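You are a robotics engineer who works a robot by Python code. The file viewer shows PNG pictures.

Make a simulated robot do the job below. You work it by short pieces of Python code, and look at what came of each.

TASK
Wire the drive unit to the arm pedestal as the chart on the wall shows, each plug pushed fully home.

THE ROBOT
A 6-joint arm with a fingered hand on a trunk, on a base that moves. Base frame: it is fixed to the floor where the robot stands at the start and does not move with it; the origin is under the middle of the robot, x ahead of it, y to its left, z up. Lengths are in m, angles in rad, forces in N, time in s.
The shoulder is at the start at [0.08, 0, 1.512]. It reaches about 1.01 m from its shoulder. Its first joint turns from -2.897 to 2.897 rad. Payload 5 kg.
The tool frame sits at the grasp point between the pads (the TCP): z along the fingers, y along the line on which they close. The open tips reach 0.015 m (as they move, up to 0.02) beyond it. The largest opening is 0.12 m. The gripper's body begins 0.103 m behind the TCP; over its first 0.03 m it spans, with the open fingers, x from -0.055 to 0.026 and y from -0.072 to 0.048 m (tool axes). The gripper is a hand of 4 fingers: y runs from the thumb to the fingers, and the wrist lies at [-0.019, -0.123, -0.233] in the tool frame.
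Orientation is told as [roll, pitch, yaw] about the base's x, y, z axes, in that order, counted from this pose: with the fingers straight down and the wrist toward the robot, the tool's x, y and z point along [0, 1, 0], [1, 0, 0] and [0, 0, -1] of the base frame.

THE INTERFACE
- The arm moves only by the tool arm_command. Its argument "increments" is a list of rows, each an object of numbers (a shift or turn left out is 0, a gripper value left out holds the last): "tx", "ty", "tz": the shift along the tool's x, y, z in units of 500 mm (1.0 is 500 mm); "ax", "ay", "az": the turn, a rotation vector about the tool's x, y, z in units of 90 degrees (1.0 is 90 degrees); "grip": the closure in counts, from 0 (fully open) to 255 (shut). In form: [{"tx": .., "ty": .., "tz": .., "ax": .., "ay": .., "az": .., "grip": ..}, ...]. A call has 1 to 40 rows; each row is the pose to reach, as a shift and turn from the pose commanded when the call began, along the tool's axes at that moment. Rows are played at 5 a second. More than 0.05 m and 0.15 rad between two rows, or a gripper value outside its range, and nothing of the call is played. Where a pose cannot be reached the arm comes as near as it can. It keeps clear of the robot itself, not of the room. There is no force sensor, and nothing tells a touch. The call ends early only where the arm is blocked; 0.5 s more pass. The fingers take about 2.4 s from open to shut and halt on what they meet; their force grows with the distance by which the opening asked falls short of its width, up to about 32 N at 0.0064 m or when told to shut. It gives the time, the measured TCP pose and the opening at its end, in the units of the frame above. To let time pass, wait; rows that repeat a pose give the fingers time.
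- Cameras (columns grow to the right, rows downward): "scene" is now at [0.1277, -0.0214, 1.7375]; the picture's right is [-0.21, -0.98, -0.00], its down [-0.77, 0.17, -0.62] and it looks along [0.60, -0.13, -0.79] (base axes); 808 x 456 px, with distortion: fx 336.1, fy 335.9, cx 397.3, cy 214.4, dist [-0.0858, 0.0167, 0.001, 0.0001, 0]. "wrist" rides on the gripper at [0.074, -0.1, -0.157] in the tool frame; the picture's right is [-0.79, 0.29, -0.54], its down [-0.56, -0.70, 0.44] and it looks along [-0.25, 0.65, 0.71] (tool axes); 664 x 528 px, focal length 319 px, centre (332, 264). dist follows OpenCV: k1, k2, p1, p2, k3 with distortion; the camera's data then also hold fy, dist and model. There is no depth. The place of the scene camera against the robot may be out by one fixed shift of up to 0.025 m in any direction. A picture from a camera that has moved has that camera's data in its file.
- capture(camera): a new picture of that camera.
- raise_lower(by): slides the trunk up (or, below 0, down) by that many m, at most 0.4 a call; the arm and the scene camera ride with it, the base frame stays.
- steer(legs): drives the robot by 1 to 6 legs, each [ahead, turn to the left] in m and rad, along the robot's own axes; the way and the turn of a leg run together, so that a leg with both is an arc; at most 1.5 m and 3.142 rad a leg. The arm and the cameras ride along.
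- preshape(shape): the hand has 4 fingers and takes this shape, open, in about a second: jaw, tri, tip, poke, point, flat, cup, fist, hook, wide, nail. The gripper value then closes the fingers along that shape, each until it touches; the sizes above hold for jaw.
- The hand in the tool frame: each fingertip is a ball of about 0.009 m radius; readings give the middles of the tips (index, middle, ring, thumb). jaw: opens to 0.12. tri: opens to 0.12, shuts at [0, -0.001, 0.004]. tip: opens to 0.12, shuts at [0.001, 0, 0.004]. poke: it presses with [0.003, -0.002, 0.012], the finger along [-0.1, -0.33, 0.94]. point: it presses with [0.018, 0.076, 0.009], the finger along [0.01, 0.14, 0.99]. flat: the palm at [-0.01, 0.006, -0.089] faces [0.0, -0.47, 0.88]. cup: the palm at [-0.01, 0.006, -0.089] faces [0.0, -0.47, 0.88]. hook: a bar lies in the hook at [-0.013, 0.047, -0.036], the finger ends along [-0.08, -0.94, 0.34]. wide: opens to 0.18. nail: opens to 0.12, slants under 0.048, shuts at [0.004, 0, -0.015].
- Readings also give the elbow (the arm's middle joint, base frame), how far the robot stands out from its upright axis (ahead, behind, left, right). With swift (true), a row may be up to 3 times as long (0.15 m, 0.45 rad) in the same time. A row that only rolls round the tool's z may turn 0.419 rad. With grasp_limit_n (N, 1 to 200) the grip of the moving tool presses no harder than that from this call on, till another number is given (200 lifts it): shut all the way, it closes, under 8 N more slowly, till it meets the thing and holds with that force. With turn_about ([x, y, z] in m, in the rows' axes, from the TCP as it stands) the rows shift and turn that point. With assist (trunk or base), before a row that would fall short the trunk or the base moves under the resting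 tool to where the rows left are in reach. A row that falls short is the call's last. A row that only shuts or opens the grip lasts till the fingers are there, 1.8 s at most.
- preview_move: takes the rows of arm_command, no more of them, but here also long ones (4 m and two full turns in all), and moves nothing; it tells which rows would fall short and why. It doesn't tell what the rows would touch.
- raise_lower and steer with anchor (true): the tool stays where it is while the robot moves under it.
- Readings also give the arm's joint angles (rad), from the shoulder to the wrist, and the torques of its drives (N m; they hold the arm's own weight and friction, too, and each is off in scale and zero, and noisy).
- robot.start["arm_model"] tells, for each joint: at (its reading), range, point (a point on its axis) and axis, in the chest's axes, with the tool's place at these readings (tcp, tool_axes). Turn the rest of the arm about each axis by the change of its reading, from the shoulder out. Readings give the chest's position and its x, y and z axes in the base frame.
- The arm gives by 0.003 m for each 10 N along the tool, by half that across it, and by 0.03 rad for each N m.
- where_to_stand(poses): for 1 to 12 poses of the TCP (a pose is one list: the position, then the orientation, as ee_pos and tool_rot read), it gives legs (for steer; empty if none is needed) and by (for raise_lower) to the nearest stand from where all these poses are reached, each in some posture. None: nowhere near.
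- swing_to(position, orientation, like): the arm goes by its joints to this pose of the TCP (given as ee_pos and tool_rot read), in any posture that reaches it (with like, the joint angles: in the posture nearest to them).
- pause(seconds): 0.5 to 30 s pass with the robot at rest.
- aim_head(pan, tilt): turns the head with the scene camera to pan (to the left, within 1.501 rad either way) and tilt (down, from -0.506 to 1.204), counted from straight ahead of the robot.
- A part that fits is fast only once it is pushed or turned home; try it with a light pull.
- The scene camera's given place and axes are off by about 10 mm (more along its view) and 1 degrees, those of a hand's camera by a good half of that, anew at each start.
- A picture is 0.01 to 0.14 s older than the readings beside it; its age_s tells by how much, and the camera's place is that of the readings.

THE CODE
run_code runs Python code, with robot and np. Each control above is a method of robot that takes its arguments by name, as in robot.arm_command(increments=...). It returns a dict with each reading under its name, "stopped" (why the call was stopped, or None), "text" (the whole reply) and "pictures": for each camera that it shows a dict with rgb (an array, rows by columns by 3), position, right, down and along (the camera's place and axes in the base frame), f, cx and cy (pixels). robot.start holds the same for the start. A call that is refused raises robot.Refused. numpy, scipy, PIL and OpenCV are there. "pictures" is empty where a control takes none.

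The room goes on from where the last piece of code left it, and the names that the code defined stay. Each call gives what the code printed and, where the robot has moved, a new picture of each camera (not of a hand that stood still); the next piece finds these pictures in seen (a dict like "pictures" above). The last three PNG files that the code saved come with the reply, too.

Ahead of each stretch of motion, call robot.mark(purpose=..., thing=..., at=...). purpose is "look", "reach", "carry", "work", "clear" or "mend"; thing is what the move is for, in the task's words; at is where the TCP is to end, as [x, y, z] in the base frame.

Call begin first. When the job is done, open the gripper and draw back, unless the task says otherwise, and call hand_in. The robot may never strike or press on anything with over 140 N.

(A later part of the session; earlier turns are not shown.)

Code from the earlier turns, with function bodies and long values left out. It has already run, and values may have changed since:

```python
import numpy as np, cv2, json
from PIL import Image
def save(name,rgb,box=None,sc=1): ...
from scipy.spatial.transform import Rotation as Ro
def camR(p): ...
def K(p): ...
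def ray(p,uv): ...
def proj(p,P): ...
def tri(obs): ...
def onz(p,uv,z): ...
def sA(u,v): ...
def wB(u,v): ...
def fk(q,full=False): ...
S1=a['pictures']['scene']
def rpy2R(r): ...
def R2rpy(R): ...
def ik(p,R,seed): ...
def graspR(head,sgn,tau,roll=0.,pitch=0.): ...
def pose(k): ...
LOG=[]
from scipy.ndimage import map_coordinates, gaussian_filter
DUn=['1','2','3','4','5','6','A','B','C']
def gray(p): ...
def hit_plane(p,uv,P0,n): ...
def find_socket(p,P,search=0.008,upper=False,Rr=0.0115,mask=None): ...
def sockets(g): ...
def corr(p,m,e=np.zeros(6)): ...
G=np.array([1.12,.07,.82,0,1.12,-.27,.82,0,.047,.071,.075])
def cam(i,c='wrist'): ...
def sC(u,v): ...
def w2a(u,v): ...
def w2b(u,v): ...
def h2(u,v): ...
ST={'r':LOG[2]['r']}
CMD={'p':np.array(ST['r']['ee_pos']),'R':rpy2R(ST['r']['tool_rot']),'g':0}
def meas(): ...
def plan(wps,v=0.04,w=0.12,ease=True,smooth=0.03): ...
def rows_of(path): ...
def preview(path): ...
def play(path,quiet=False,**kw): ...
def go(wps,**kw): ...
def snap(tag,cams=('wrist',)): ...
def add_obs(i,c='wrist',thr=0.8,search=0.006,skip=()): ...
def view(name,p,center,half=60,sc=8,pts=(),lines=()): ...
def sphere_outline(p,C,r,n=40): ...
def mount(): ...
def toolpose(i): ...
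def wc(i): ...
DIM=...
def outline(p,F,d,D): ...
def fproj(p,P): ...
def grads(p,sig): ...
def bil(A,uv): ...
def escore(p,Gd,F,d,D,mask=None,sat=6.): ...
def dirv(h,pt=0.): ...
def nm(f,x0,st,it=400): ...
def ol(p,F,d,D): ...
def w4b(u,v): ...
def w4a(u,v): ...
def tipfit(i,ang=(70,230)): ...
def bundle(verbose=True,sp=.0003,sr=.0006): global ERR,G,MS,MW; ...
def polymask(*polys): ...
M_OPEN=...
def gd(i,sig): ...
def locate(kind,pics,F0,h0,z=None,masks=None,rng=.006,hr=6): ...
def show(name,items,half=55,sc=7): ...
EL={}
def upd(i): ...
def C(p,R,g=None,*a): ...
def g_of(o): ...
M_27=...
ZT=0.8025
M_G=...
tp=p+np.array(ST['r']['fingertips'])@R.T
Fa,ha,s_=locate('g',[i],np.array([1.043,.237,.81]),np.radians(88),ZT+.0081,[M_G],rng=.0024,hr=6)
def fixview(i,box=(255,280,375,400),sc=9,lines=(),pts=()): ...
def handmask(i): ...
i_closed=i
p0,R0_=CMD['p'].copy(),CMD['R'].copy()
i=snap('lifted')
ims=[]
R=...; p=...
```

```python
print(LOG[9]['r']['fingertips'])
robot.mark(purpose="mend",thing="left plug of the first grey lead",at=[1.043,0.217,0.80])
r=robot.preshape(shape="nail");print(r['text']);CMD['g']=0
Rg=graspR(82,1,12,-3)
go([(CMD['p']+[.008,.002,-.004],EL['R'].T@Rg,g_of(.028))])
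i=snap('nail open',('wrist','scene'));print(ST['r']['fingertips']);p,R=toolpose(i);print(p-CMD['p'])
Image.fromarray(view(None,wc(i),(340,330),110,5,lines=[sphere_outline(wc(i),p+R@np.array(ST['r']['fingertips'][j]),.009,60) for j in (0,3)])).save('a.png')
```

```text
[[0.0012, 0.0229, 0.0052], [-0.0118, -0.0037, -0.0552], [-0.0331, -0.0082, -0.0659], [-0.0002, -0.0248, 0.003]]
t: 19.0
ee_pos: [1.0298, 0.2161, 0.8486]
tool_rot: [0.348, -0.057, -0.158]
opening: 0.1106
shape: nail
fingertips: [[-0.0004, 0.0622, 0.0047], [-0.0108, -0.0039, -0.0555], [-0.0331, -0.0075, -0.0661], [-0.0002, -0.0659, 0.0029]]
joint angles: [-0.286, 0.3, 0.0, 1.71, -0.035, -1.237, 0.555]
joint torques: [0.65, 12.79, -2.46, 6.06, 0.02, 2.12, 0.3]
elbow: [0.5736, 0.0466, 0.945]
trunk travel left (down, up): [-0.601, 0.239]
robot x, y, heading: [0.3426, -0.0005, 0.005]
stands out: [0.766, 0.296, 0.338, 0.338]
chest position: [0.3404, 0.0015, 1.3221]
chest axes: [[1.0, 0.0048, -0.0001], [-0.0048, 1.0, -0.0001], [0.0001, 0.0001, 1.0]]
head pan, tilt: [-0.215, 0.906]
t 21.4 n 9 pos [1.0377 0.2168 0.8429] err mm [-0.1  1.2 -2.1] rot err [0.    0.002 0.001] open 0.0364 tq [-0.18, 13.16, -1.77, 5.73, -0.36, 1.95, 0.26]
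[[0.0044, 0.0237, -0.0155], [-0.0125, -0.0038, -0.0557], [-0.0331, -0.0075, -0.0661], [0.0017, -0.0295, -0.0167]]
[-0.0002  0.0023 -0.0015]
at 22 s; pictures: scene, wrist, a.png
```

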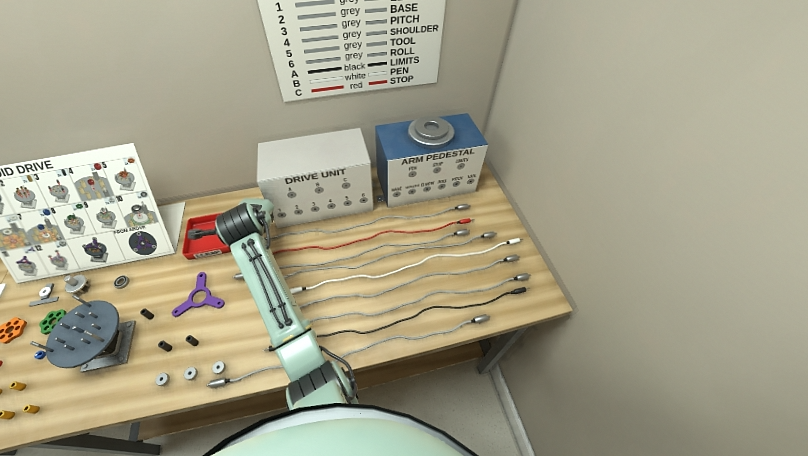

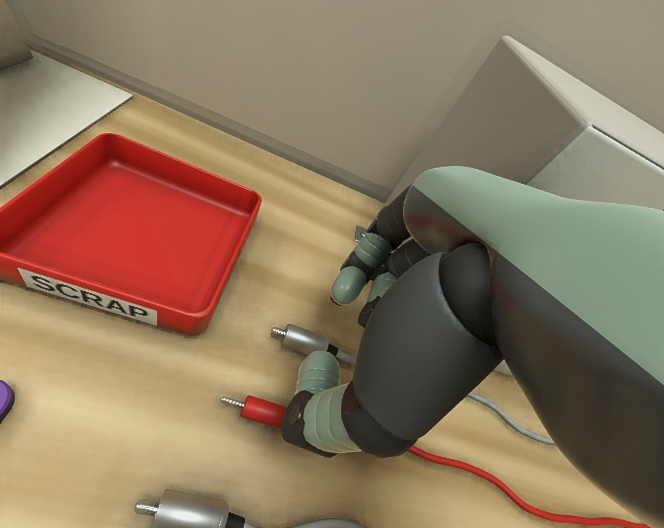

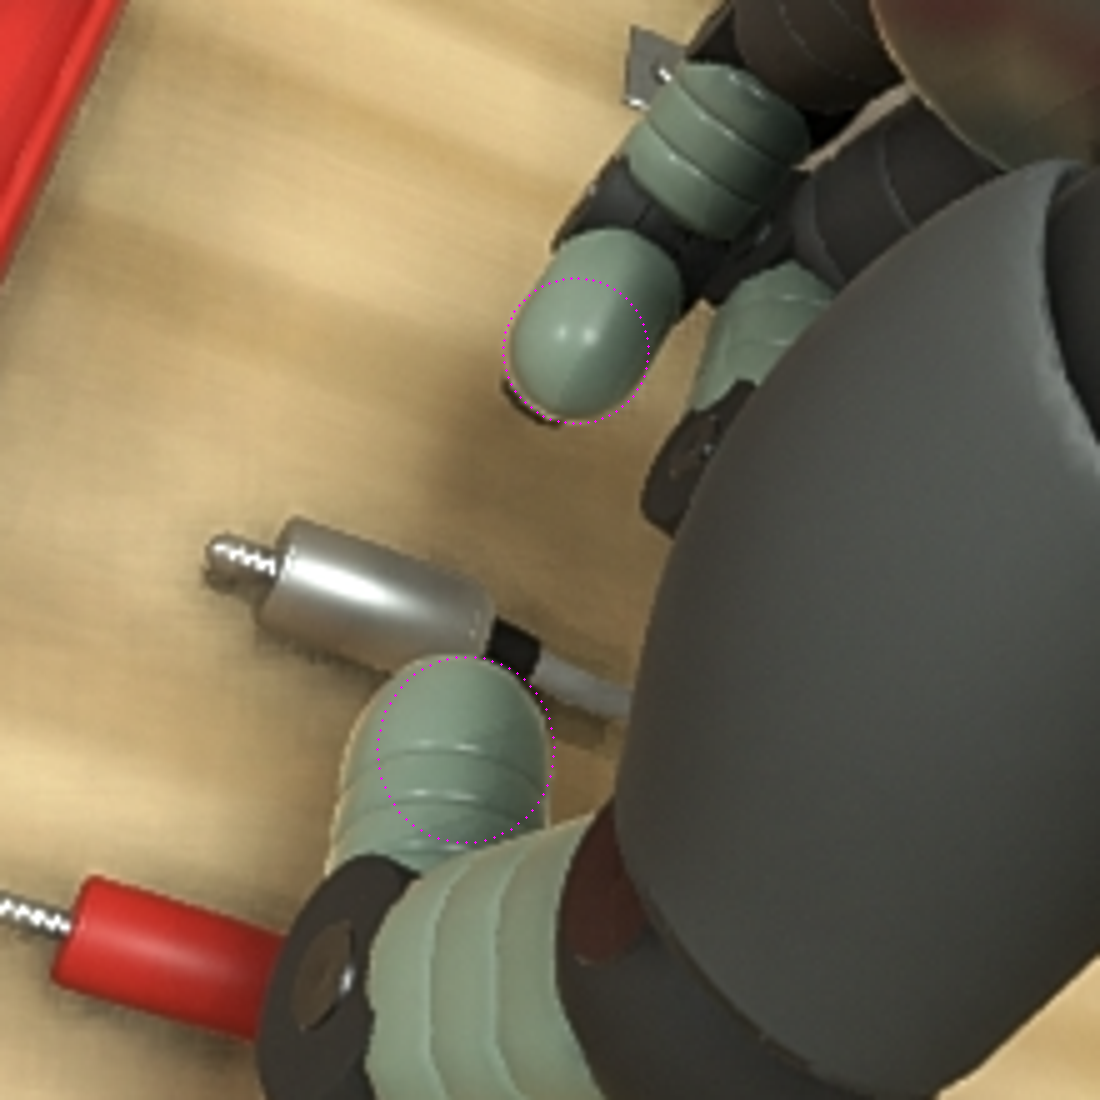

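```python
upd(i)
M_N=polymask([(355,372),(360,335),(360,305),(378,275),(370,282),(352,303),(340,305),(331,296),(336,277),(352,253),(375,222),(412,186),(425,170),(460,166),(664,205),(664,528),(635,528),(560,470),(520,400),(497,352),(440,420),(400,455),(330,457),(282,438),(285,410),(297,390),(299,366),(310,353),(325,350),(338,360),(340,385),(354,382)])
Fa,ha,s_=locate('g',[i],np.array([1.043,.237,.81]),np.radians(90),ZT+.0081,[M_N],rng=.0036,hr=6);print(Fa,np.degrees(ha),s_)
print(locate('g',[9,i],Fa,ha,None,[M_27,M_N],rng=.0012,hr=0))
PN=np.array([.0035,-.002,-.016])
Rg=graspR(84,1,14,-2)
cen=Fa-0.018*dirv(ha);cen[0]+=.0005;cen[2]=ZT+.009-.004
pg=cen-Rg@PN
robot.mark(purpose="mend",thing="left plug of the first grey lead",at=[float(v) for v in pg])
a=C(pg,Rg)
play([(a[0]+[-.001,0,dz],a[1],g) for dz,g in ((.036,203),(.024,208),(.014,208),(.007,208),(.002,208),(0,208))])
i=snap('nail down');p,R=toolpose(i);print(p-pg,Ro.from_matrix(R@Rg.T).as_rotvec(),ST['r']['chest position'],ST['r']['fingertips'])
print(p+np.array(ST['r']['fingertips'])@R.T)
Fb,hb,s_=locate('g',[i],Fa,ha,ZT+.0081,[M_N],rng=.0036,hr=6);print(Fb,np.degrees(hb),s_)
show('a.png',[(i,'g',Fb,dirv(hb))],70,8)
```

```text
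[1.045  0.237  0.8106] 92.54731797496072 36.128485697620526
(array([1.0438, 0.2368, 0.8095]), np.float64(1.6328843310032586), np.float64(65.52307142833314))
t 23.3 n 6 pos [1.0469 0.2171 0.8015] err mm [-1.1  0.2  8.8] rot err [ 0.006  0.002 -0.005] open 0.0225 tq [-0.39, 6.7, -1.97, 0.28, -0.1, -0.49, -0.33]
[-0.0023  0.0002  0.0094] [ 0.0062  0.0035 -0.0062] [0.3376, -0.0, 1.3219] [[0.0041, 0.0196, -0.0157], [-0.0125, -0.0038, -0.0557], [-0.0333, -0.0089, -0.0647], [0.0024, -0.0203, -0.0167]]
[[1.0655 0.2174 0.8174]
 [1.0384 0.1943 0.8513]
 [1.0307 0.1726 0.8548]
 [1.0257 0.22   0.8168]]
[1.0406 0.2365 0.8106] 83.15814116085139 27.933984981953692
at 24 s; pictures: scene, wrist, a.png
```

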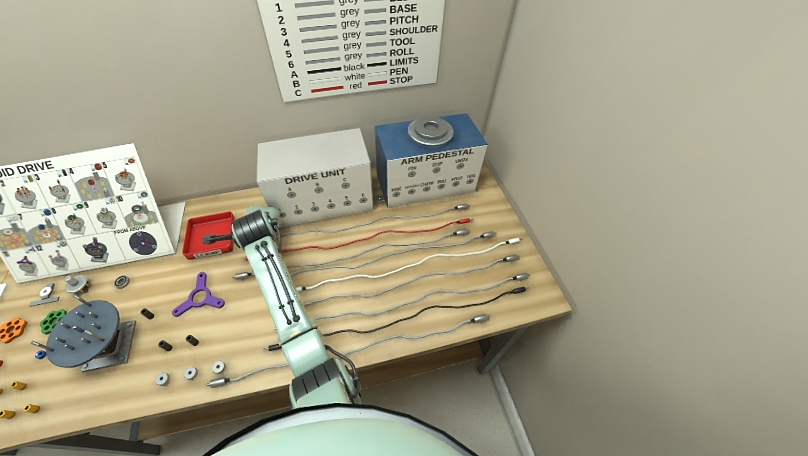

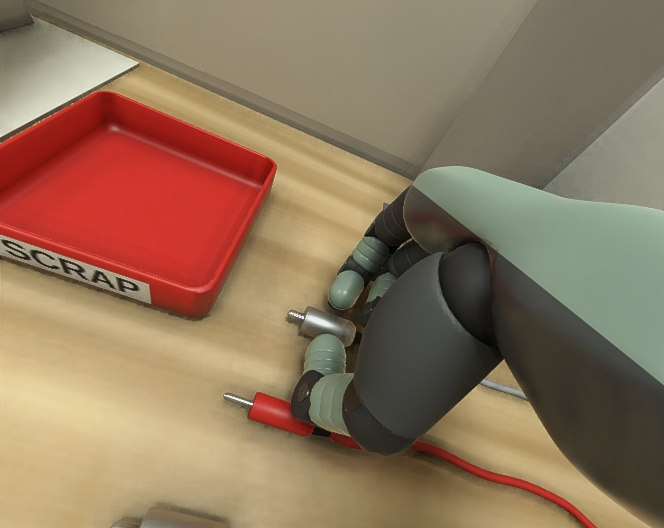

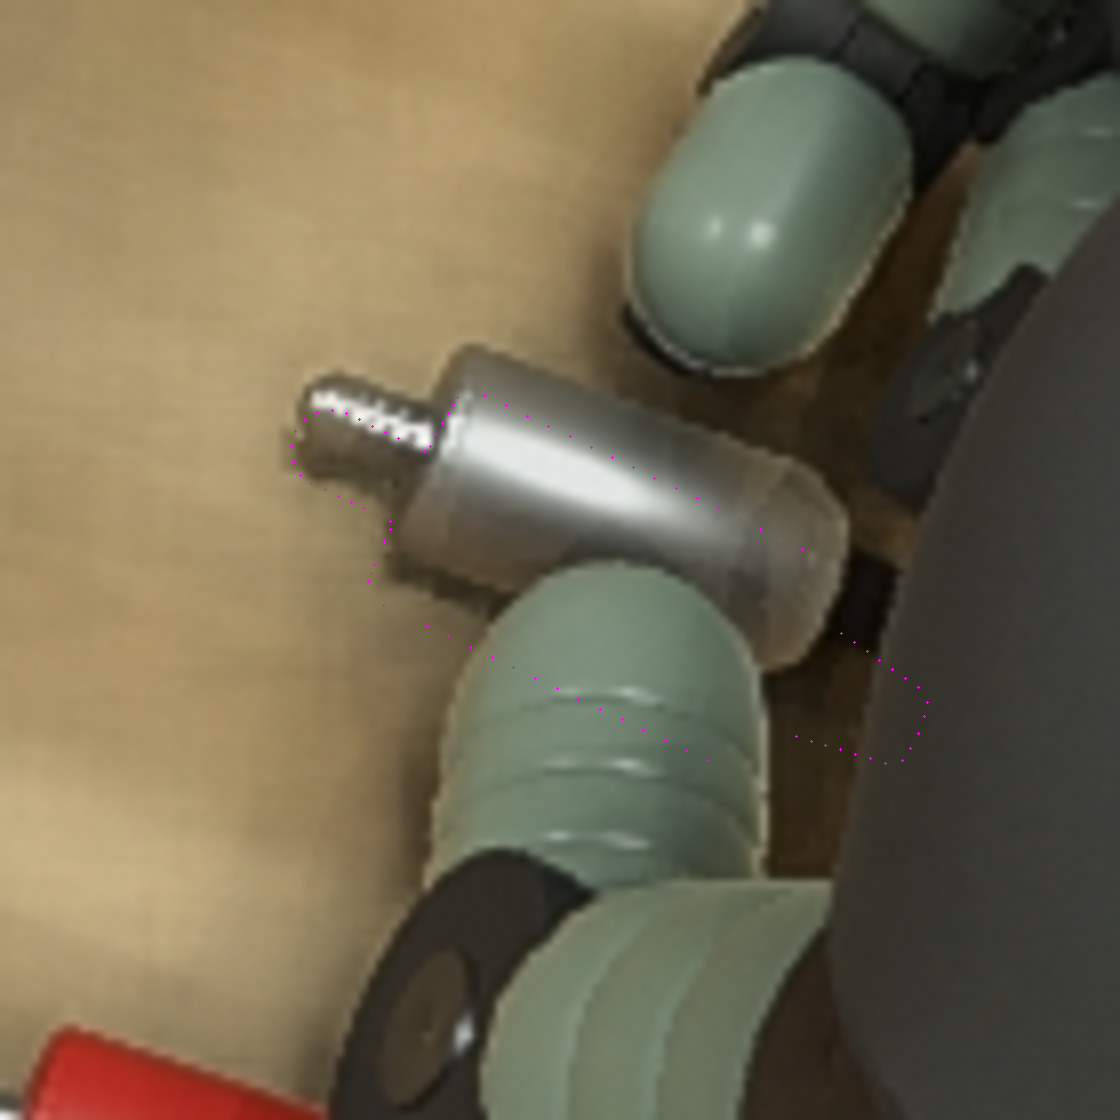

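```python
PALM_N=[(355,372),(358,335),(360,305),(372,275),(352,253),(375,222),(412,186),(425,170),(460,166),(664,205),(664,528),(635,528),(560,470),(520,400),(497,352),(440,420),(400,455),(355,452)]
def amask(i):
    rgb=gaussian_filter(np.asarray(LOG[i]['wrist']['rgb']).astype(np.float32),(.7,.7,0))
    g=((rgb[...,1]-rgb[...,0])>7).astype(np.uint8);g=cv2.morphologyEx(g,cv2.MORPH_OPEN,np.ones((3,3),np.uint8))
    box=np.zeros_like(g);box[215:480,262:400]=1;g*=box
    n,lab,st_,_=cv2.connectedComponentsWithStats(g)
    g=np.isin(lab,[k for k in range(1,n) if st_[k,4]>90]).astype(np.uint8)
    p,R=toolpose(i);c=wc(i);ft=np.array(LOG[i]['r']['fingertips']);ut=fproj(c,(p+R@ft[3])[None])[0];ui=fproj(c,(p+R@ft[0])[None])[0]
    m=g.copy();cv2.fillPoly(m,[np.array(PALM_N,np.int32)],1)
    cv2.fillPoly(m,[np.array([ut+[-20,16],ut+[20,16],[360,375],[360,455],ut+[-10,85],ut+[-36,68],ut+[-36,40]],np.int32)],1)
    cv2.fillPoly(m,[np.array([ui+[-16,4],ui+[-10,15],ui+[2,16],ui+[16,0],[385,270],[360,240],ui+[-8,-18]],np.int32)],1)
    return gaussian_filter(cv2.dilate(m,np.ones((4,4),np.uint8)).astype(np.float32),0.7)
m=amask(i)
Fb,hb,s_=locate('g',[i],Fa,ha,ZT+.0081,[m],rng=.0036,hr=6);print(Fb,np.degrees(hb),s_)
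print(locate('g',[12,i],Fb,hb,None,[amask(12),m],rng=.0012,hr=0))
Fr,hr_,s_=locate('c',[i],np.array([.9937,.2472,.808]),np.radians(89),ZT+.0057,[m],rng=.0036,hr=6);print(Fr,np.degrees(hr_),s_)
print(locate('c',[3,4,i],Fr,hr_,None,[None,M_OPEN,m],rng=.0012,hr=0))
show('a.png',[(i,'g',Fb,dirv(hb)),(i,'c',Fr,dirv(hr_))],55,7)
print(ST['text'])
```

```text
[1.0428 0.2368 0.8106] 93.6193901536206 28.94578188355777
(array([1.046 , 0.2366, 0.8085]), np.float64(1.5931155570259645), np.float64(60.18513437779774))
[0.993  0.2484 0.8082] 88.84909240491749 42.13423822473159
(array([0.9934, 0.2473, 0.8097]), np.float64(1.5561769848833484), np.float64(147.46227993425654))
t: 23.3
ee_pos: [1.0469, 0.2171, 0.8015]
tool_rot: [0.249, -0.034, -0.108]
opening: 0.0225
shape: nail
fingertips: [[0.0041, 0.0196, -0.0157], [-0.0125, -0.0038, -0.0557], [-0.0333, -0.0089, -0.0647], [0.0024, -0.0203, -0.0167]]
joint angles: [-0.302, 0.358, 0.0, 1.508, -0.079, -1.154, 0.501]
joint torques: [-0.39, 6.7, -1.97, 0.28, -0.1, -0.49, -0.33]
elbow: [0.5898, 0.0554, 0.9533]
joints allow a turn about the tool's z of: [1.745, -1.92]
trunk travel left (down, up): [-0.601, 0.239]
robot x, y, heading: [0.3425, -0.0005, 0.005]
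stands out: [0.778, 0.296, 0.338, 0.338]
chest position: [0.3376, -0.0, 1.3219]
chest axes: [[1.0, 0.0044, 0.0019], [-0.0044, 1.0, 0.0008], [-0.0019, -0.0008, 1.0]]
head pan, tilt: [-0.215, 0.906]
at 24 s; pictures: a.png
```

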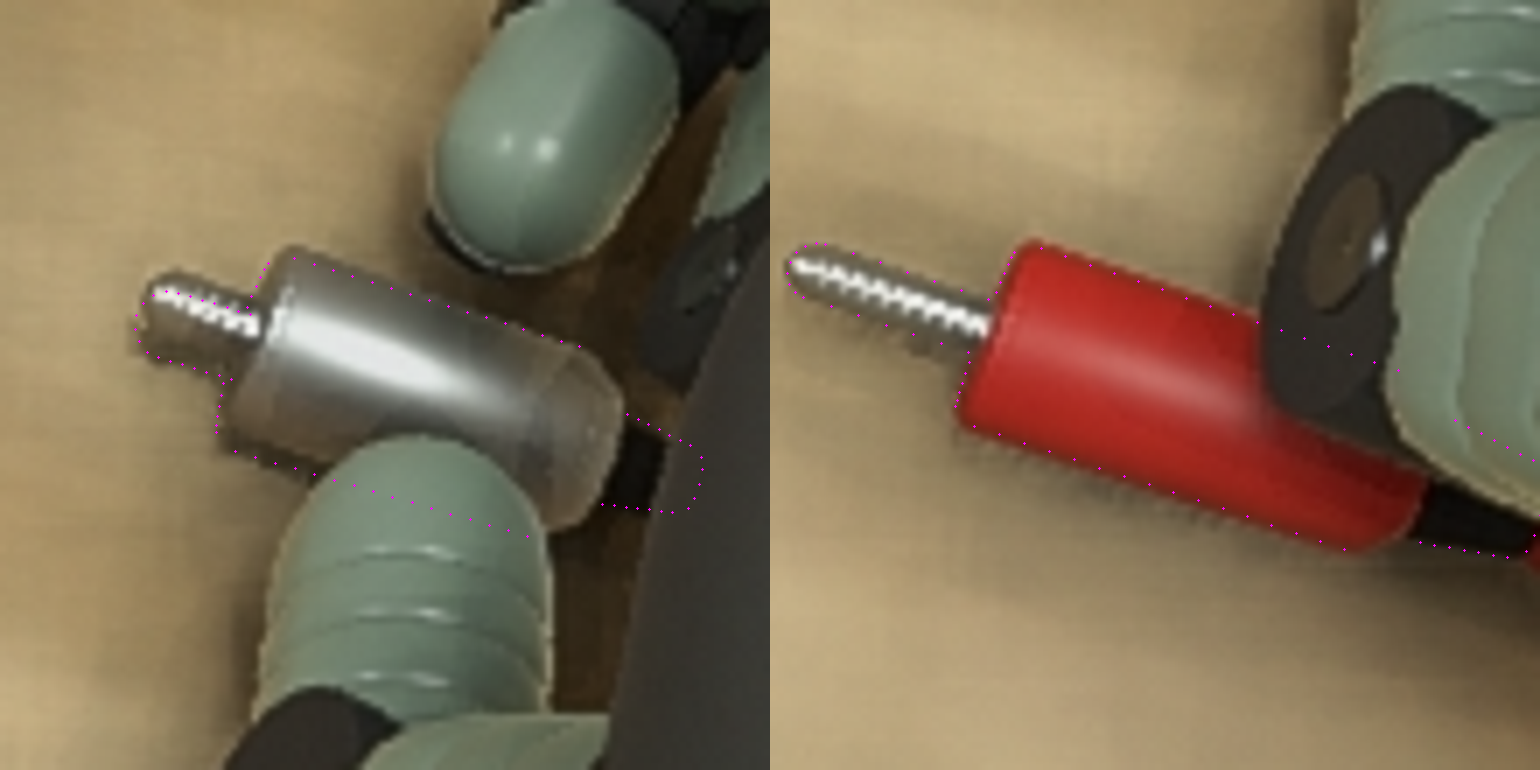

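```python
p0,R0_=CMD['p']+[-.0005,0,.004],CMD['R'].copy()
play([(p0,R0_,215),(p0,R0_,255)],grasp_limit_n=5)
i=snap('nail closed');p,R=toolpose(i);print(p,ST['r']['fingertips'],ST['r']['chest position'])
print(p+np.array(ST['r']['fingertips'])@R.T)
Image.fromarray(view(None,wc(i),(325,325),60,9)).save('a.png')
```

```text
t 25.1 n 2 pos [1.0466 0.2173 0.7986] err mm [-0.9  0.4  1.9] rot err [ 0.003  0.    -0.   ] open 0.01 tq [-0.04, 11.16, -1.63, 3.26, 0.0, 0.95, -0.03]
[1.0476 0.2196 0.7976] [[0.005, 0.0134, -0.0155], [-0.0119, -0.0029, -0.0669], [-0.0334, -0.0059, -0.0754], [0.0042, -0.0134, -0.0177]] [0.3398, -0.0002, 1.3223]
[[1.0604 0.2193 0.8144]
 [1.0396 0.1924 0.8595]
 [1.0341 0.1699 0.8624]
 [1.0336 0.2208 0.8153]]
at 25 s; pictures: scene, wrist, a.png
```

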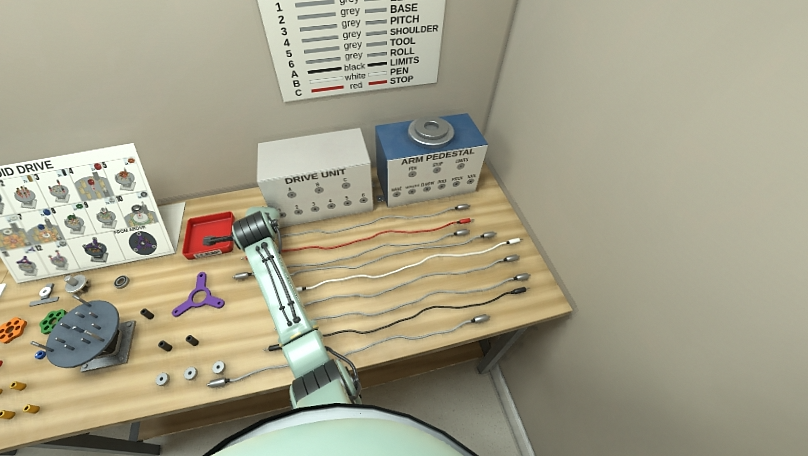

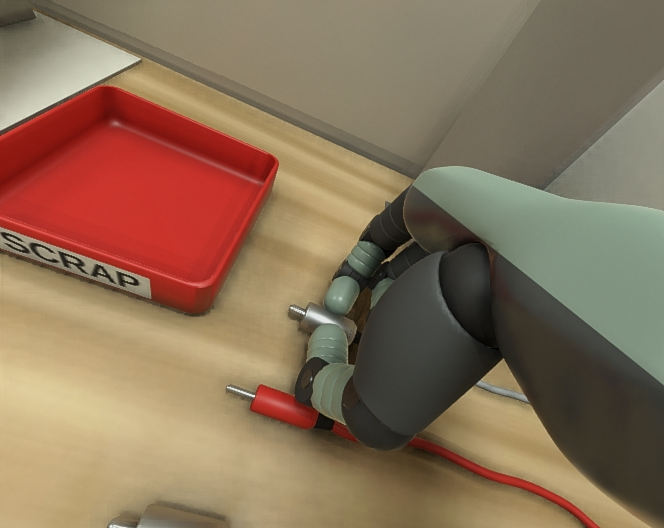

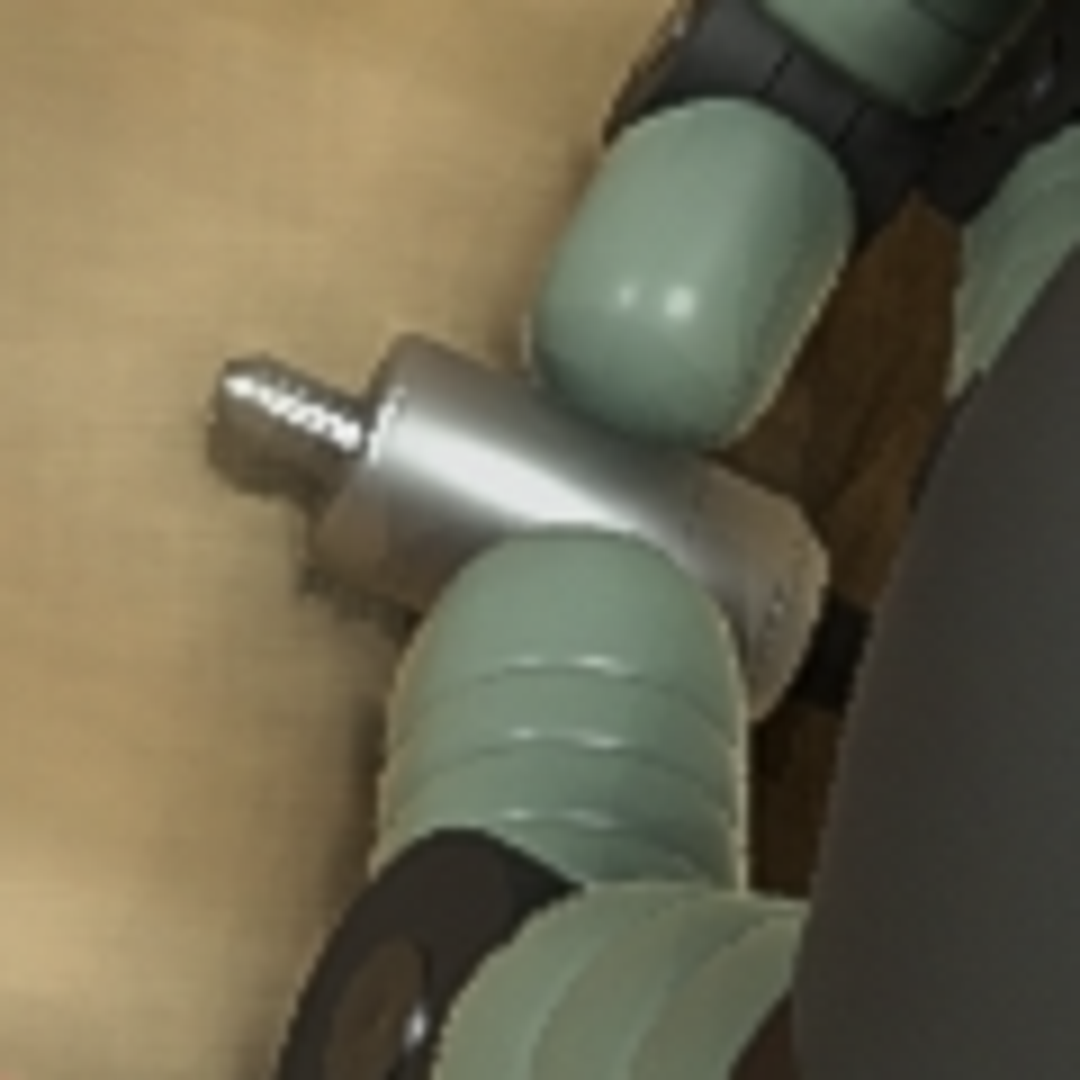

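```python
robot.mark(purpose="carry",thing="left plug of the first grey lead",at=[1.035,0.217,0.835])
p0,R0_=CMD['p'].copy(),CMD['R'].copy()
play([(p0+[0,0,.006],R0_,255),(p0+[-.001,0,.014],R0_,255),(p0+[-.003,0,.022],R0_,255),(p0+[-.006,0,.030],R0_,255)])
i=snap('nail lifted');p,R=toolpose(i);print(p,ST['r']['fingertips'],ST['r']['chest position'])
Image.fromarray(view(None,wc(i),(325,325),60,9)).save('a.png')
```

```text
t 26.3 n 4 pos [1.0418 0.2192 0.826 ] err mm [ 0.3  2.3 -0.7] rot err [ 0.002 -0.001  0.002] open 0.0089 tq [0.12, 13.72, -1.92, 5.82, -0.07, 1.75, 0.26]
[1.0422 0.2184 0.8271] [[0.0046, 0.0133, -0.0149], [-0.0119, -0.0029, -0.0669], [-0.0334, -0.0059, -0.0754], [0.0031, -0.0152, -0.017]] [0.3403, 0.0, 1.3223]
at 26 s; pictures: scene, wrist, a.png
```

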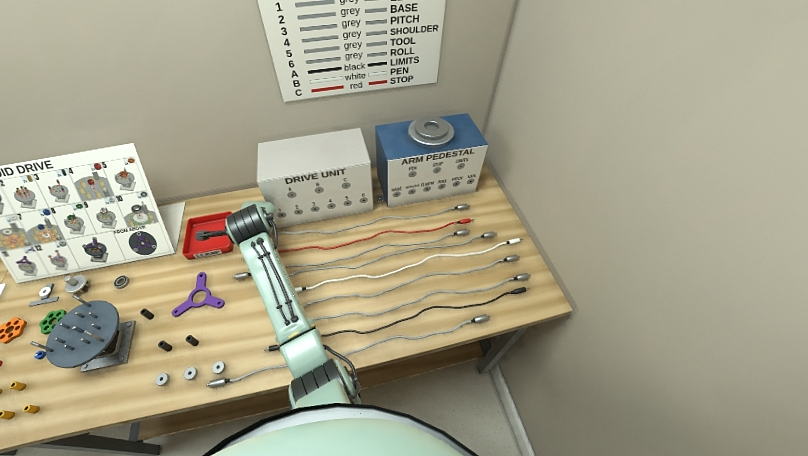

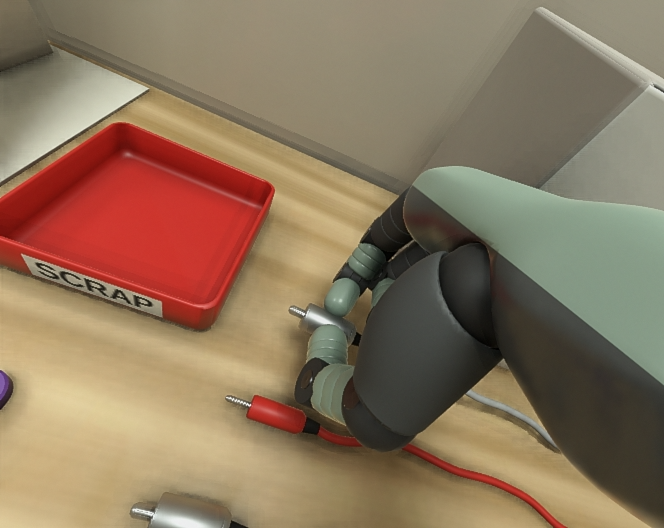

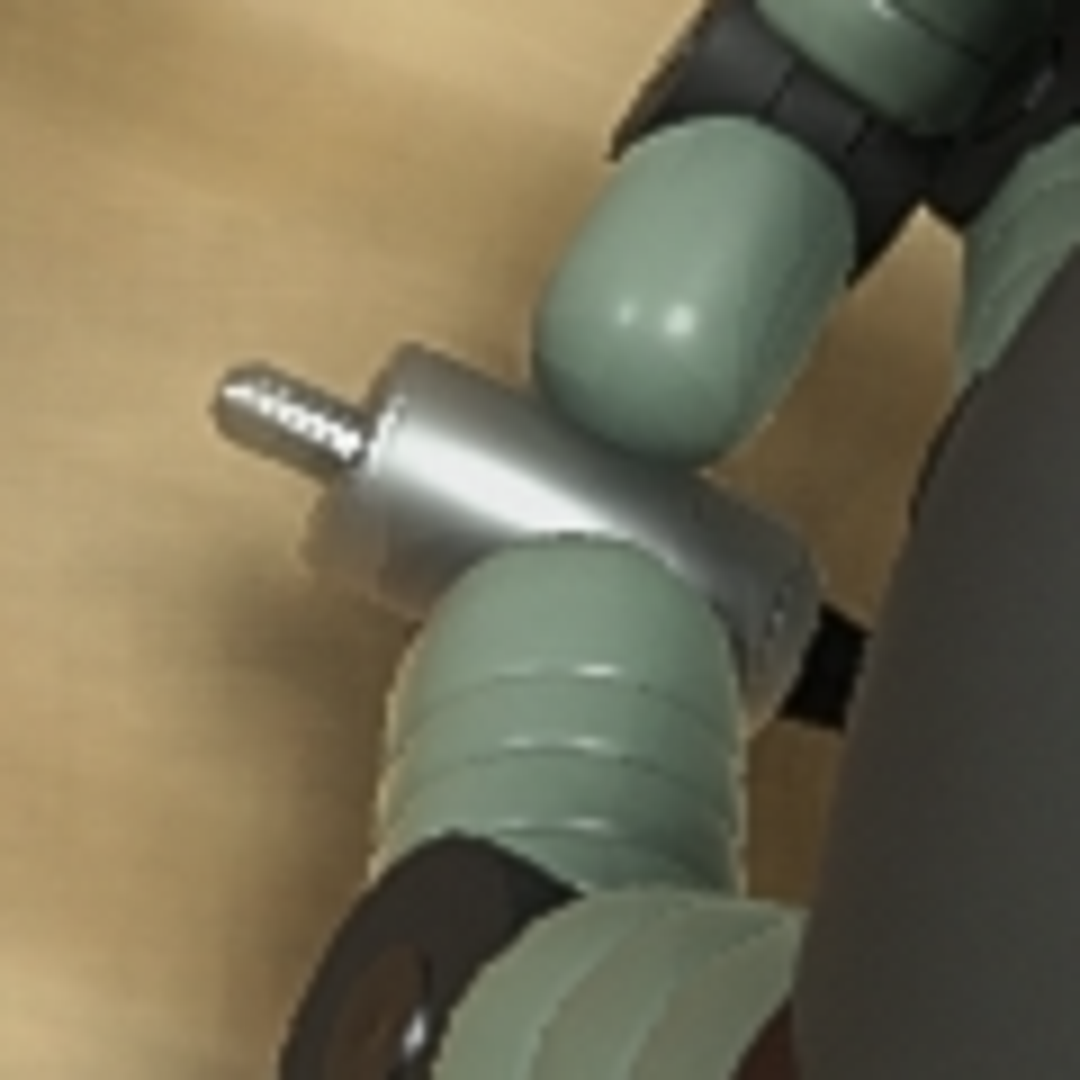

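```python
def inhand(kind,i,F0,d0,sig_depth=.001,sig_dir=3.,mask=None,rng=.0024,wide=0):
    """F0,d0 in tool frame (prior). fits in picture i. prior holds the depth along the view ray and the out-of-plane direction"""
    D=DIM[kind];p,R=toolpose(i);c=wc(i);m=amask(i) if mask is None else mask
    v=R.T@(p+R@F0-c['position']);v/=np.linalg.norm(v);n=np.cross(d0,v);n/=np.linalg.norm(n);e=np.cross(v,n);mm=np.cross(n,d0)
    def pose(x):
        d=d0+x[2]*n+x[4]*mm;return F0+x[0]*e+x[1]*n+x[3]*v,d/np.linalg.norm(d)
    def f(x,sig=.8):
        F,d=pose(x);return -escore(c,gd(i,sig),p+R@F,R@d,D,m)+0.5*(x[3]/sig_depth)**2+0.5*(x[4]/np.radians(sig_dir))**2
    g=np.arange(-rng,rng+1e-6,.0008)
    cand=sorted([(f(np.array([a,b,t,0,0]),1.1),a,b,t) for a in g for b in g for t in np.arange(-.08-wide,.081+wide,.08)])[:4]
    x,s_=max((nm(f,list(cn[1:])+[0,0],[.0004,.0004,.02,.0005,.03],600) for cn in cand),key=lambda t:t[1])
    F,d=pose(x);return F,d,s_,x
def showh(name,items,half=50,sc=8):
    ims=[]
    for i,k,F,d,*ex in items:
        p,R=toolpose(i);c=wc(i)
        ims.append(view(None,c,fproj(c,(p+R@(F-.008*d))[None])[0],half,sc,lines=[ol(c,p+R@F,R@d,DIM[k])],pts=ex[0] if ex else ()))
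    Image.fromarray(np.hstack(ims)).save(name)
ic=i-1
Fb,hb,s_=locate('g',[ic],np.array([1.046,.2366,.81]),np.radians(88),ZT+.0081,[amask(ic)],rng=.0036,hr=6);print(Fb,np.degrees(hb),s_)
p,R=toolpose(ic);F0=R.T@(Fb-p);d0=R.T@dirv(hb);print('tool',F0,d0)
out=[]
for ii in (ic,i):
    for sd,sdir in ((.0003,1),(.01,15)):
        F,d,s_,x=inhand('g',ii,F0,d0,sd,sdir);print(ii,F,d,s_,x)
    out.append((ii,'g',F,d))
showh('a.png',out)
print(locate('c',[i],np.array([.9937,.2472,.808]),np.radians(89),ZT+.0057,[amask(i)],rng=.006,hr=6))
```

```text
[1.0424 0.2377 0.8106] 78.22643122172187 30.444906952679037
tool [ 0.0202 -0.0066 -0.0085] [0.964  0.1011 0.2459]
14 [ 0.0204 -0.0064 -0.0085] [0.9619 0.0688 0.2645] 31.041743653555645 [ 0.0002 -0.0001  0.0374  0.     -0.0004]
14 [ 0.0186 -0.0039 -0.0046] [0.95   0.077  0.3026] 32.59757360858942 [-0.0003 -0.0002  0.0506  0.005   0.0382]
15 [ 0.0209 -0.0042 -0.0098] [0.9575 0.0245 0.2873] 34.18005285341489 [ 0.0006 -0.0027  0.0876  0.     -0.003 ]
15 [ 0.0205 -0.0037 -0.0089] [0.9595 0.0169 0.2811] 34.43860095961208 [ 0.0005 -0.0027  0.0909  0.0011 -0.0125]
(array([0.995 , 0.2457, 0.8082]), np.float64(1.5567909847566586), np.float64(48.06206894565624))
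at 26 s; pictures: a.png
```

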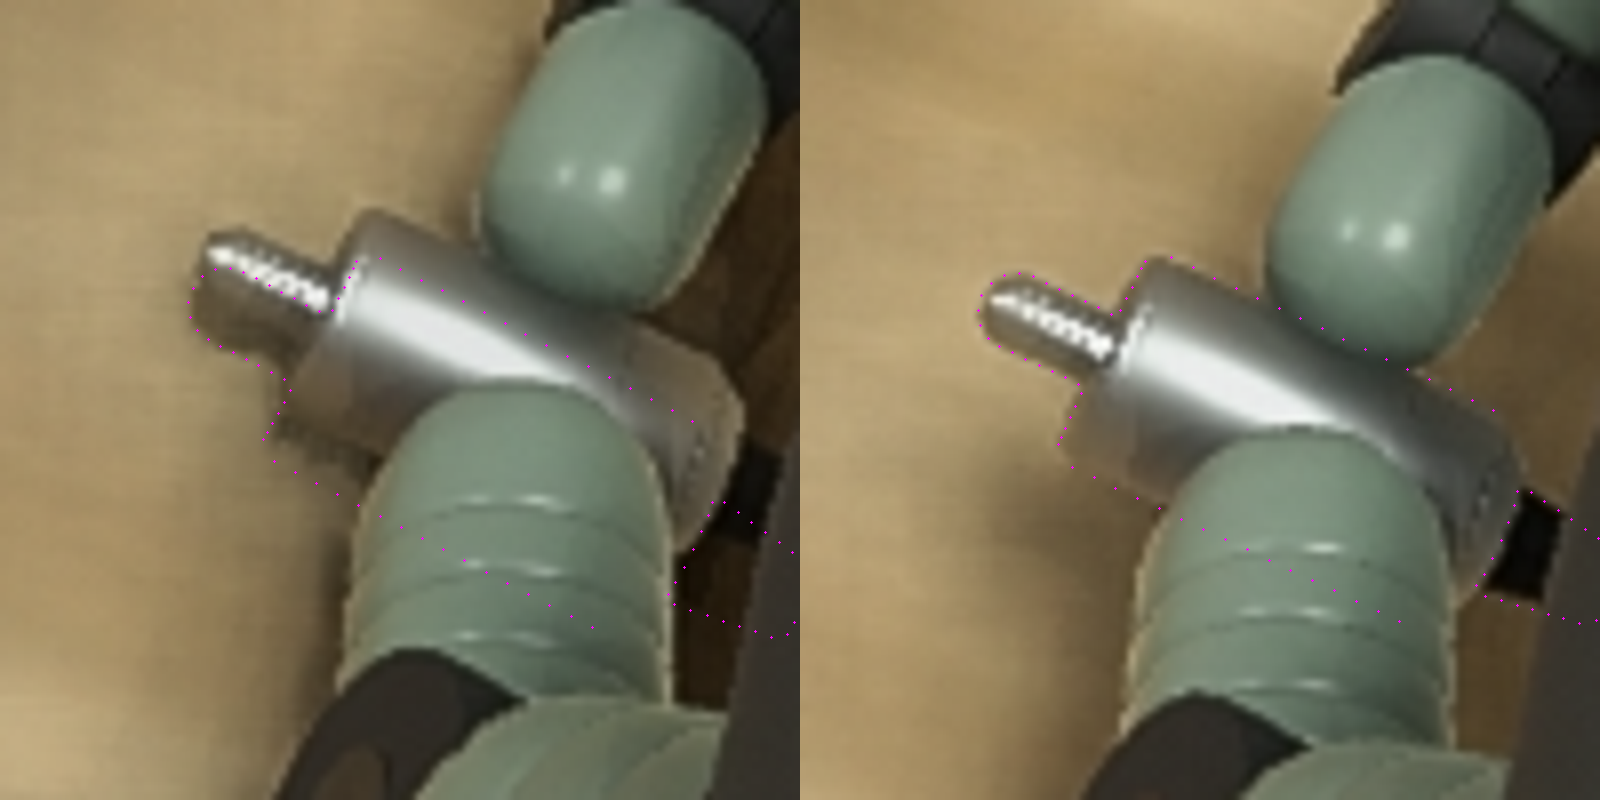

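```python
FH,dH=F.copy(),d.copy()
p0,R0_=CMD['p'].copy(),CMD['R'].copy()
play([(p0+[-.003,0,.002],R0_,255),(p0+[-.007,0,.004],R0_,255),(p0+[-.012,0,.006],R0_,255)],grasp_limit_n=18)
i=snap('firm');print(ST['r']['fingertips'])
F,d,s_,x=inhand('g',i,FH,dH,.001,3);print(F,d,s_,x)
showh('a.png',[(i-1,'g',FH,dH),(i,'g',F,d)])
```

```text
t 27.3 n 3 pos [1.0297 0.2193 0.8313] err mm [ 0.2  2.4 -1.4] rot err [ 0.002 -0.001  0.002] open 0.0075 tq [0.68, 13.95, -2.01, 5.26, -0.05, 1.93, 0.15]
[[0.0052, 0.0133, -0.014], [-0.011, -0.0028, -0.0687], [-0.0339, -0.0047, -0.0776], [0.003, -0.0143, -0.0167]]
[ 0.0206 -0.0034 -0.009 ] [0.9607 0.0232 0.2765] 35.53284623940539 [ 0.0001 -0.0003 -0.0079  0.     -0.0008]
at 27 s; pictures: scene, wrist, a.png
```

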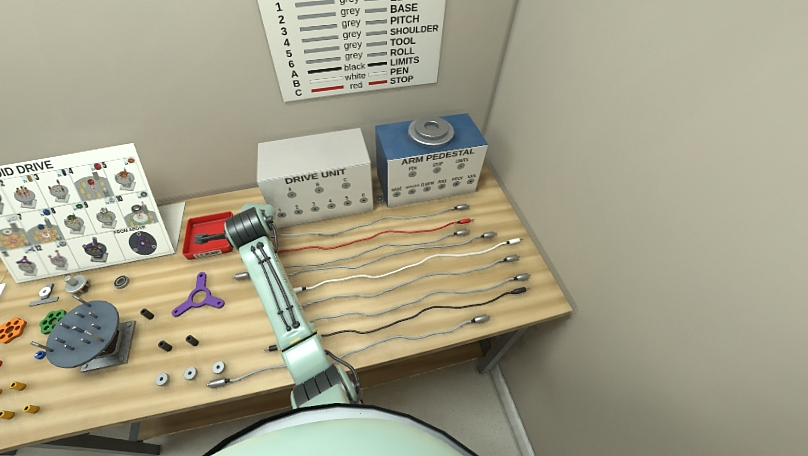

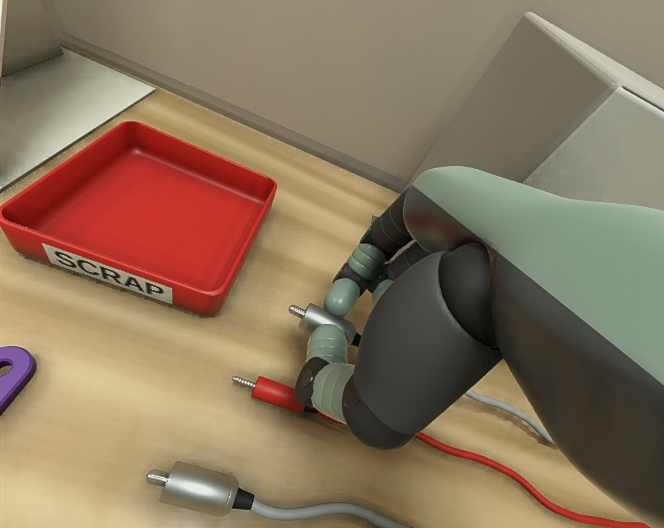

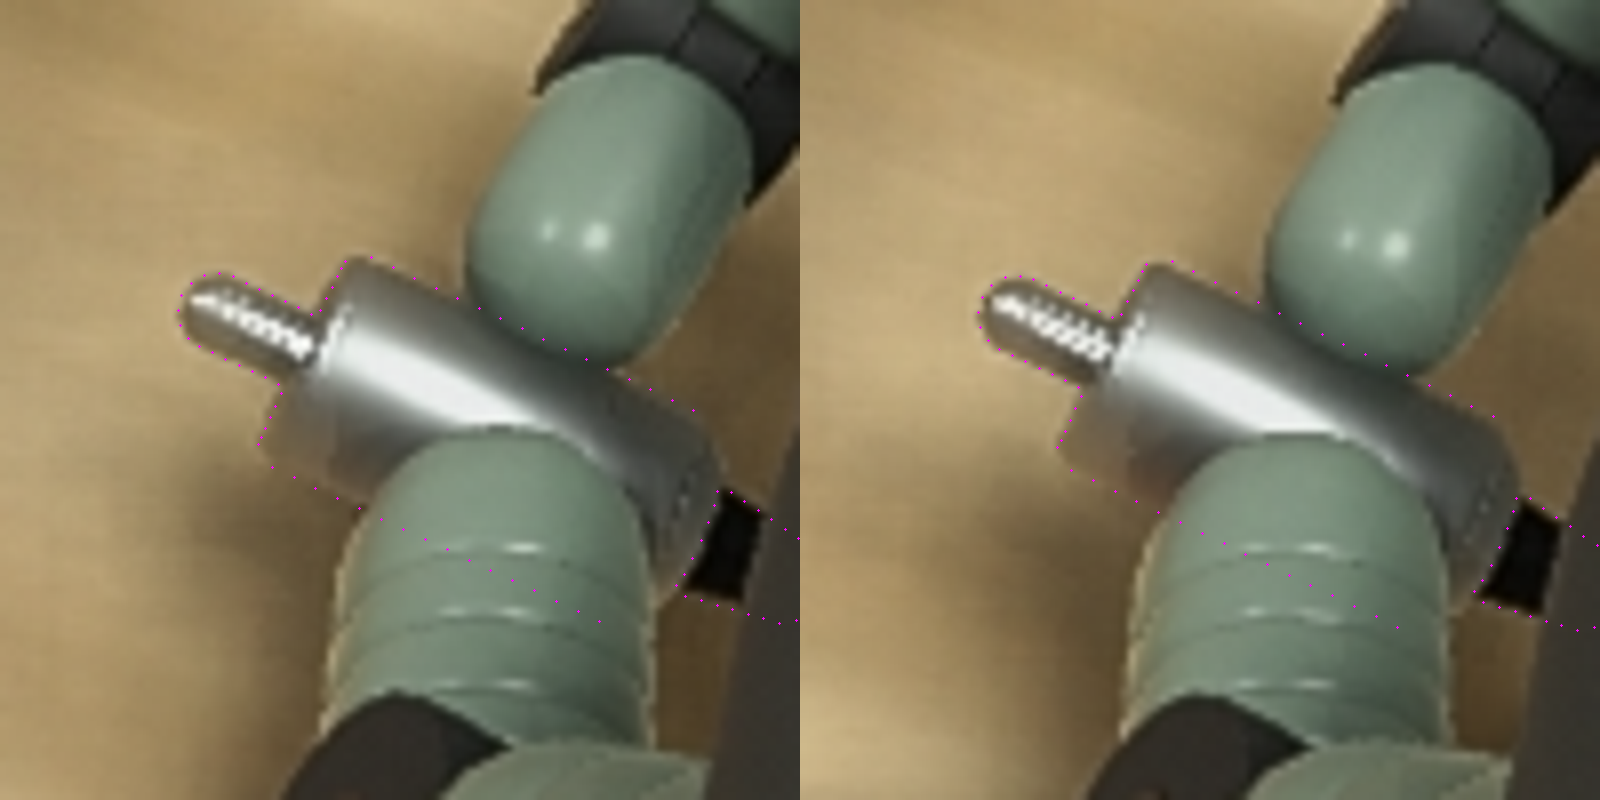

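```python
FH,dH=F.copy(),d.copy();upd(i)
def axis_of(name): return dirv(G[3] if name in DUn else G[7])
def alignR(dt,n,roll):
    """tool orientation with plug axis dt (tool) along n; roll (deg, right-handed about n) from hand-upright"""
    zt=np.array([0,0,1.])-dt[2]*dt;zt/=np.linalg.norm(zt)
    dn=np.array([0,0,-1.])+n[2]*n;dn/=np.linalg.norm(dn);dn=Ro.from_rotvec(n*np.radians(roll)).apply(dn)
    return np.array([n,dn,np.cross(n,dn)]).T@np.array([dt,zt,np.cross(dt,zt)])
def at_socket(name,gap,roll,Ft=None,dt=None,off=(0,0)):
    """pose with the body's front face gap m from the panel"""
    Ft=FH if Ft is None else Ft;dt=dH if dt is None else dt
    n=axis_of(name);R=alignR(dt,n,roll);S=sockets(G)[name]+off[0]*np.array([-n[1],n[0],0])+[0,0,off[1]]
    return S-gap*n-R@Ft,R
robot.mark(purpose="carry",thing="left plug of the first grey lead, to socket 2",at=[float(v) for v in at_socket('2',0,12)[0]])
pe,Re=at_socket('2',.038,12)
Rm=alignR(dH,dirv(np.radians(45)),5)
path=plan([C(np.array([.995,.165,.85]),Rm,255),C(pe,Re,255)])
path.append(path[-1])
preview(path);play(path)
i=snap('pre 2',('wrist','scene'));print(toolpose(i)[0]-pe,ST['r']['fingertips'],ST['r']['chest position'])
print(add_obs(i,search=.01))
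Image.fromarray(view(None,wc(i),(300,300),130,4,pts=[proj(wc(i),sockets(G)[k])[0] for k in DUn])).save('a.png')
save('b.png',LOG[i]['scene']['rgb'],(200,110,400,280),6)
```

```text
14 rows; every row is in reach
fingertips at the last pose, as now bent (base frame): [[1.029, 0.079, 0.854], [0.998, 0.084, 0.905], [0.974, 0.084, 0.906], [1.025, 0.105, 0.861]]
t 30.5 n 14 pos [1.03   0.0936 0.8395] err mm [ 1.6  0.2 -3.6] rot err [ 0.001 -0.     0.004] open 0.0072 tq [0.31, 14.68, -1.52, 4.3, -1.26, 0.48, 0.23]
[ 0.0019  0.0003 -0.0015] [[0.0052, 0.0133, -0.014], [-0.011, -0.0028, -0.0687], [-0.0328, -0.0048, -0.0774], [0.0039, -0.0139, -0.0162]] [0.3416, 0.001, 1.323]
{'1': 0.88, '2': 0.88, '3': 0.86, '4': 0.85, '5': 0.84, '6': 0.81, 'A': 0.82, 'B': 0.84, 'C': 0.82, 'BASE': 0.84, 'SHOULDER': 0.83, 'ELBOW': 0.81}
at 31 s; pictures: scene, wrist, a.png, b.png
```

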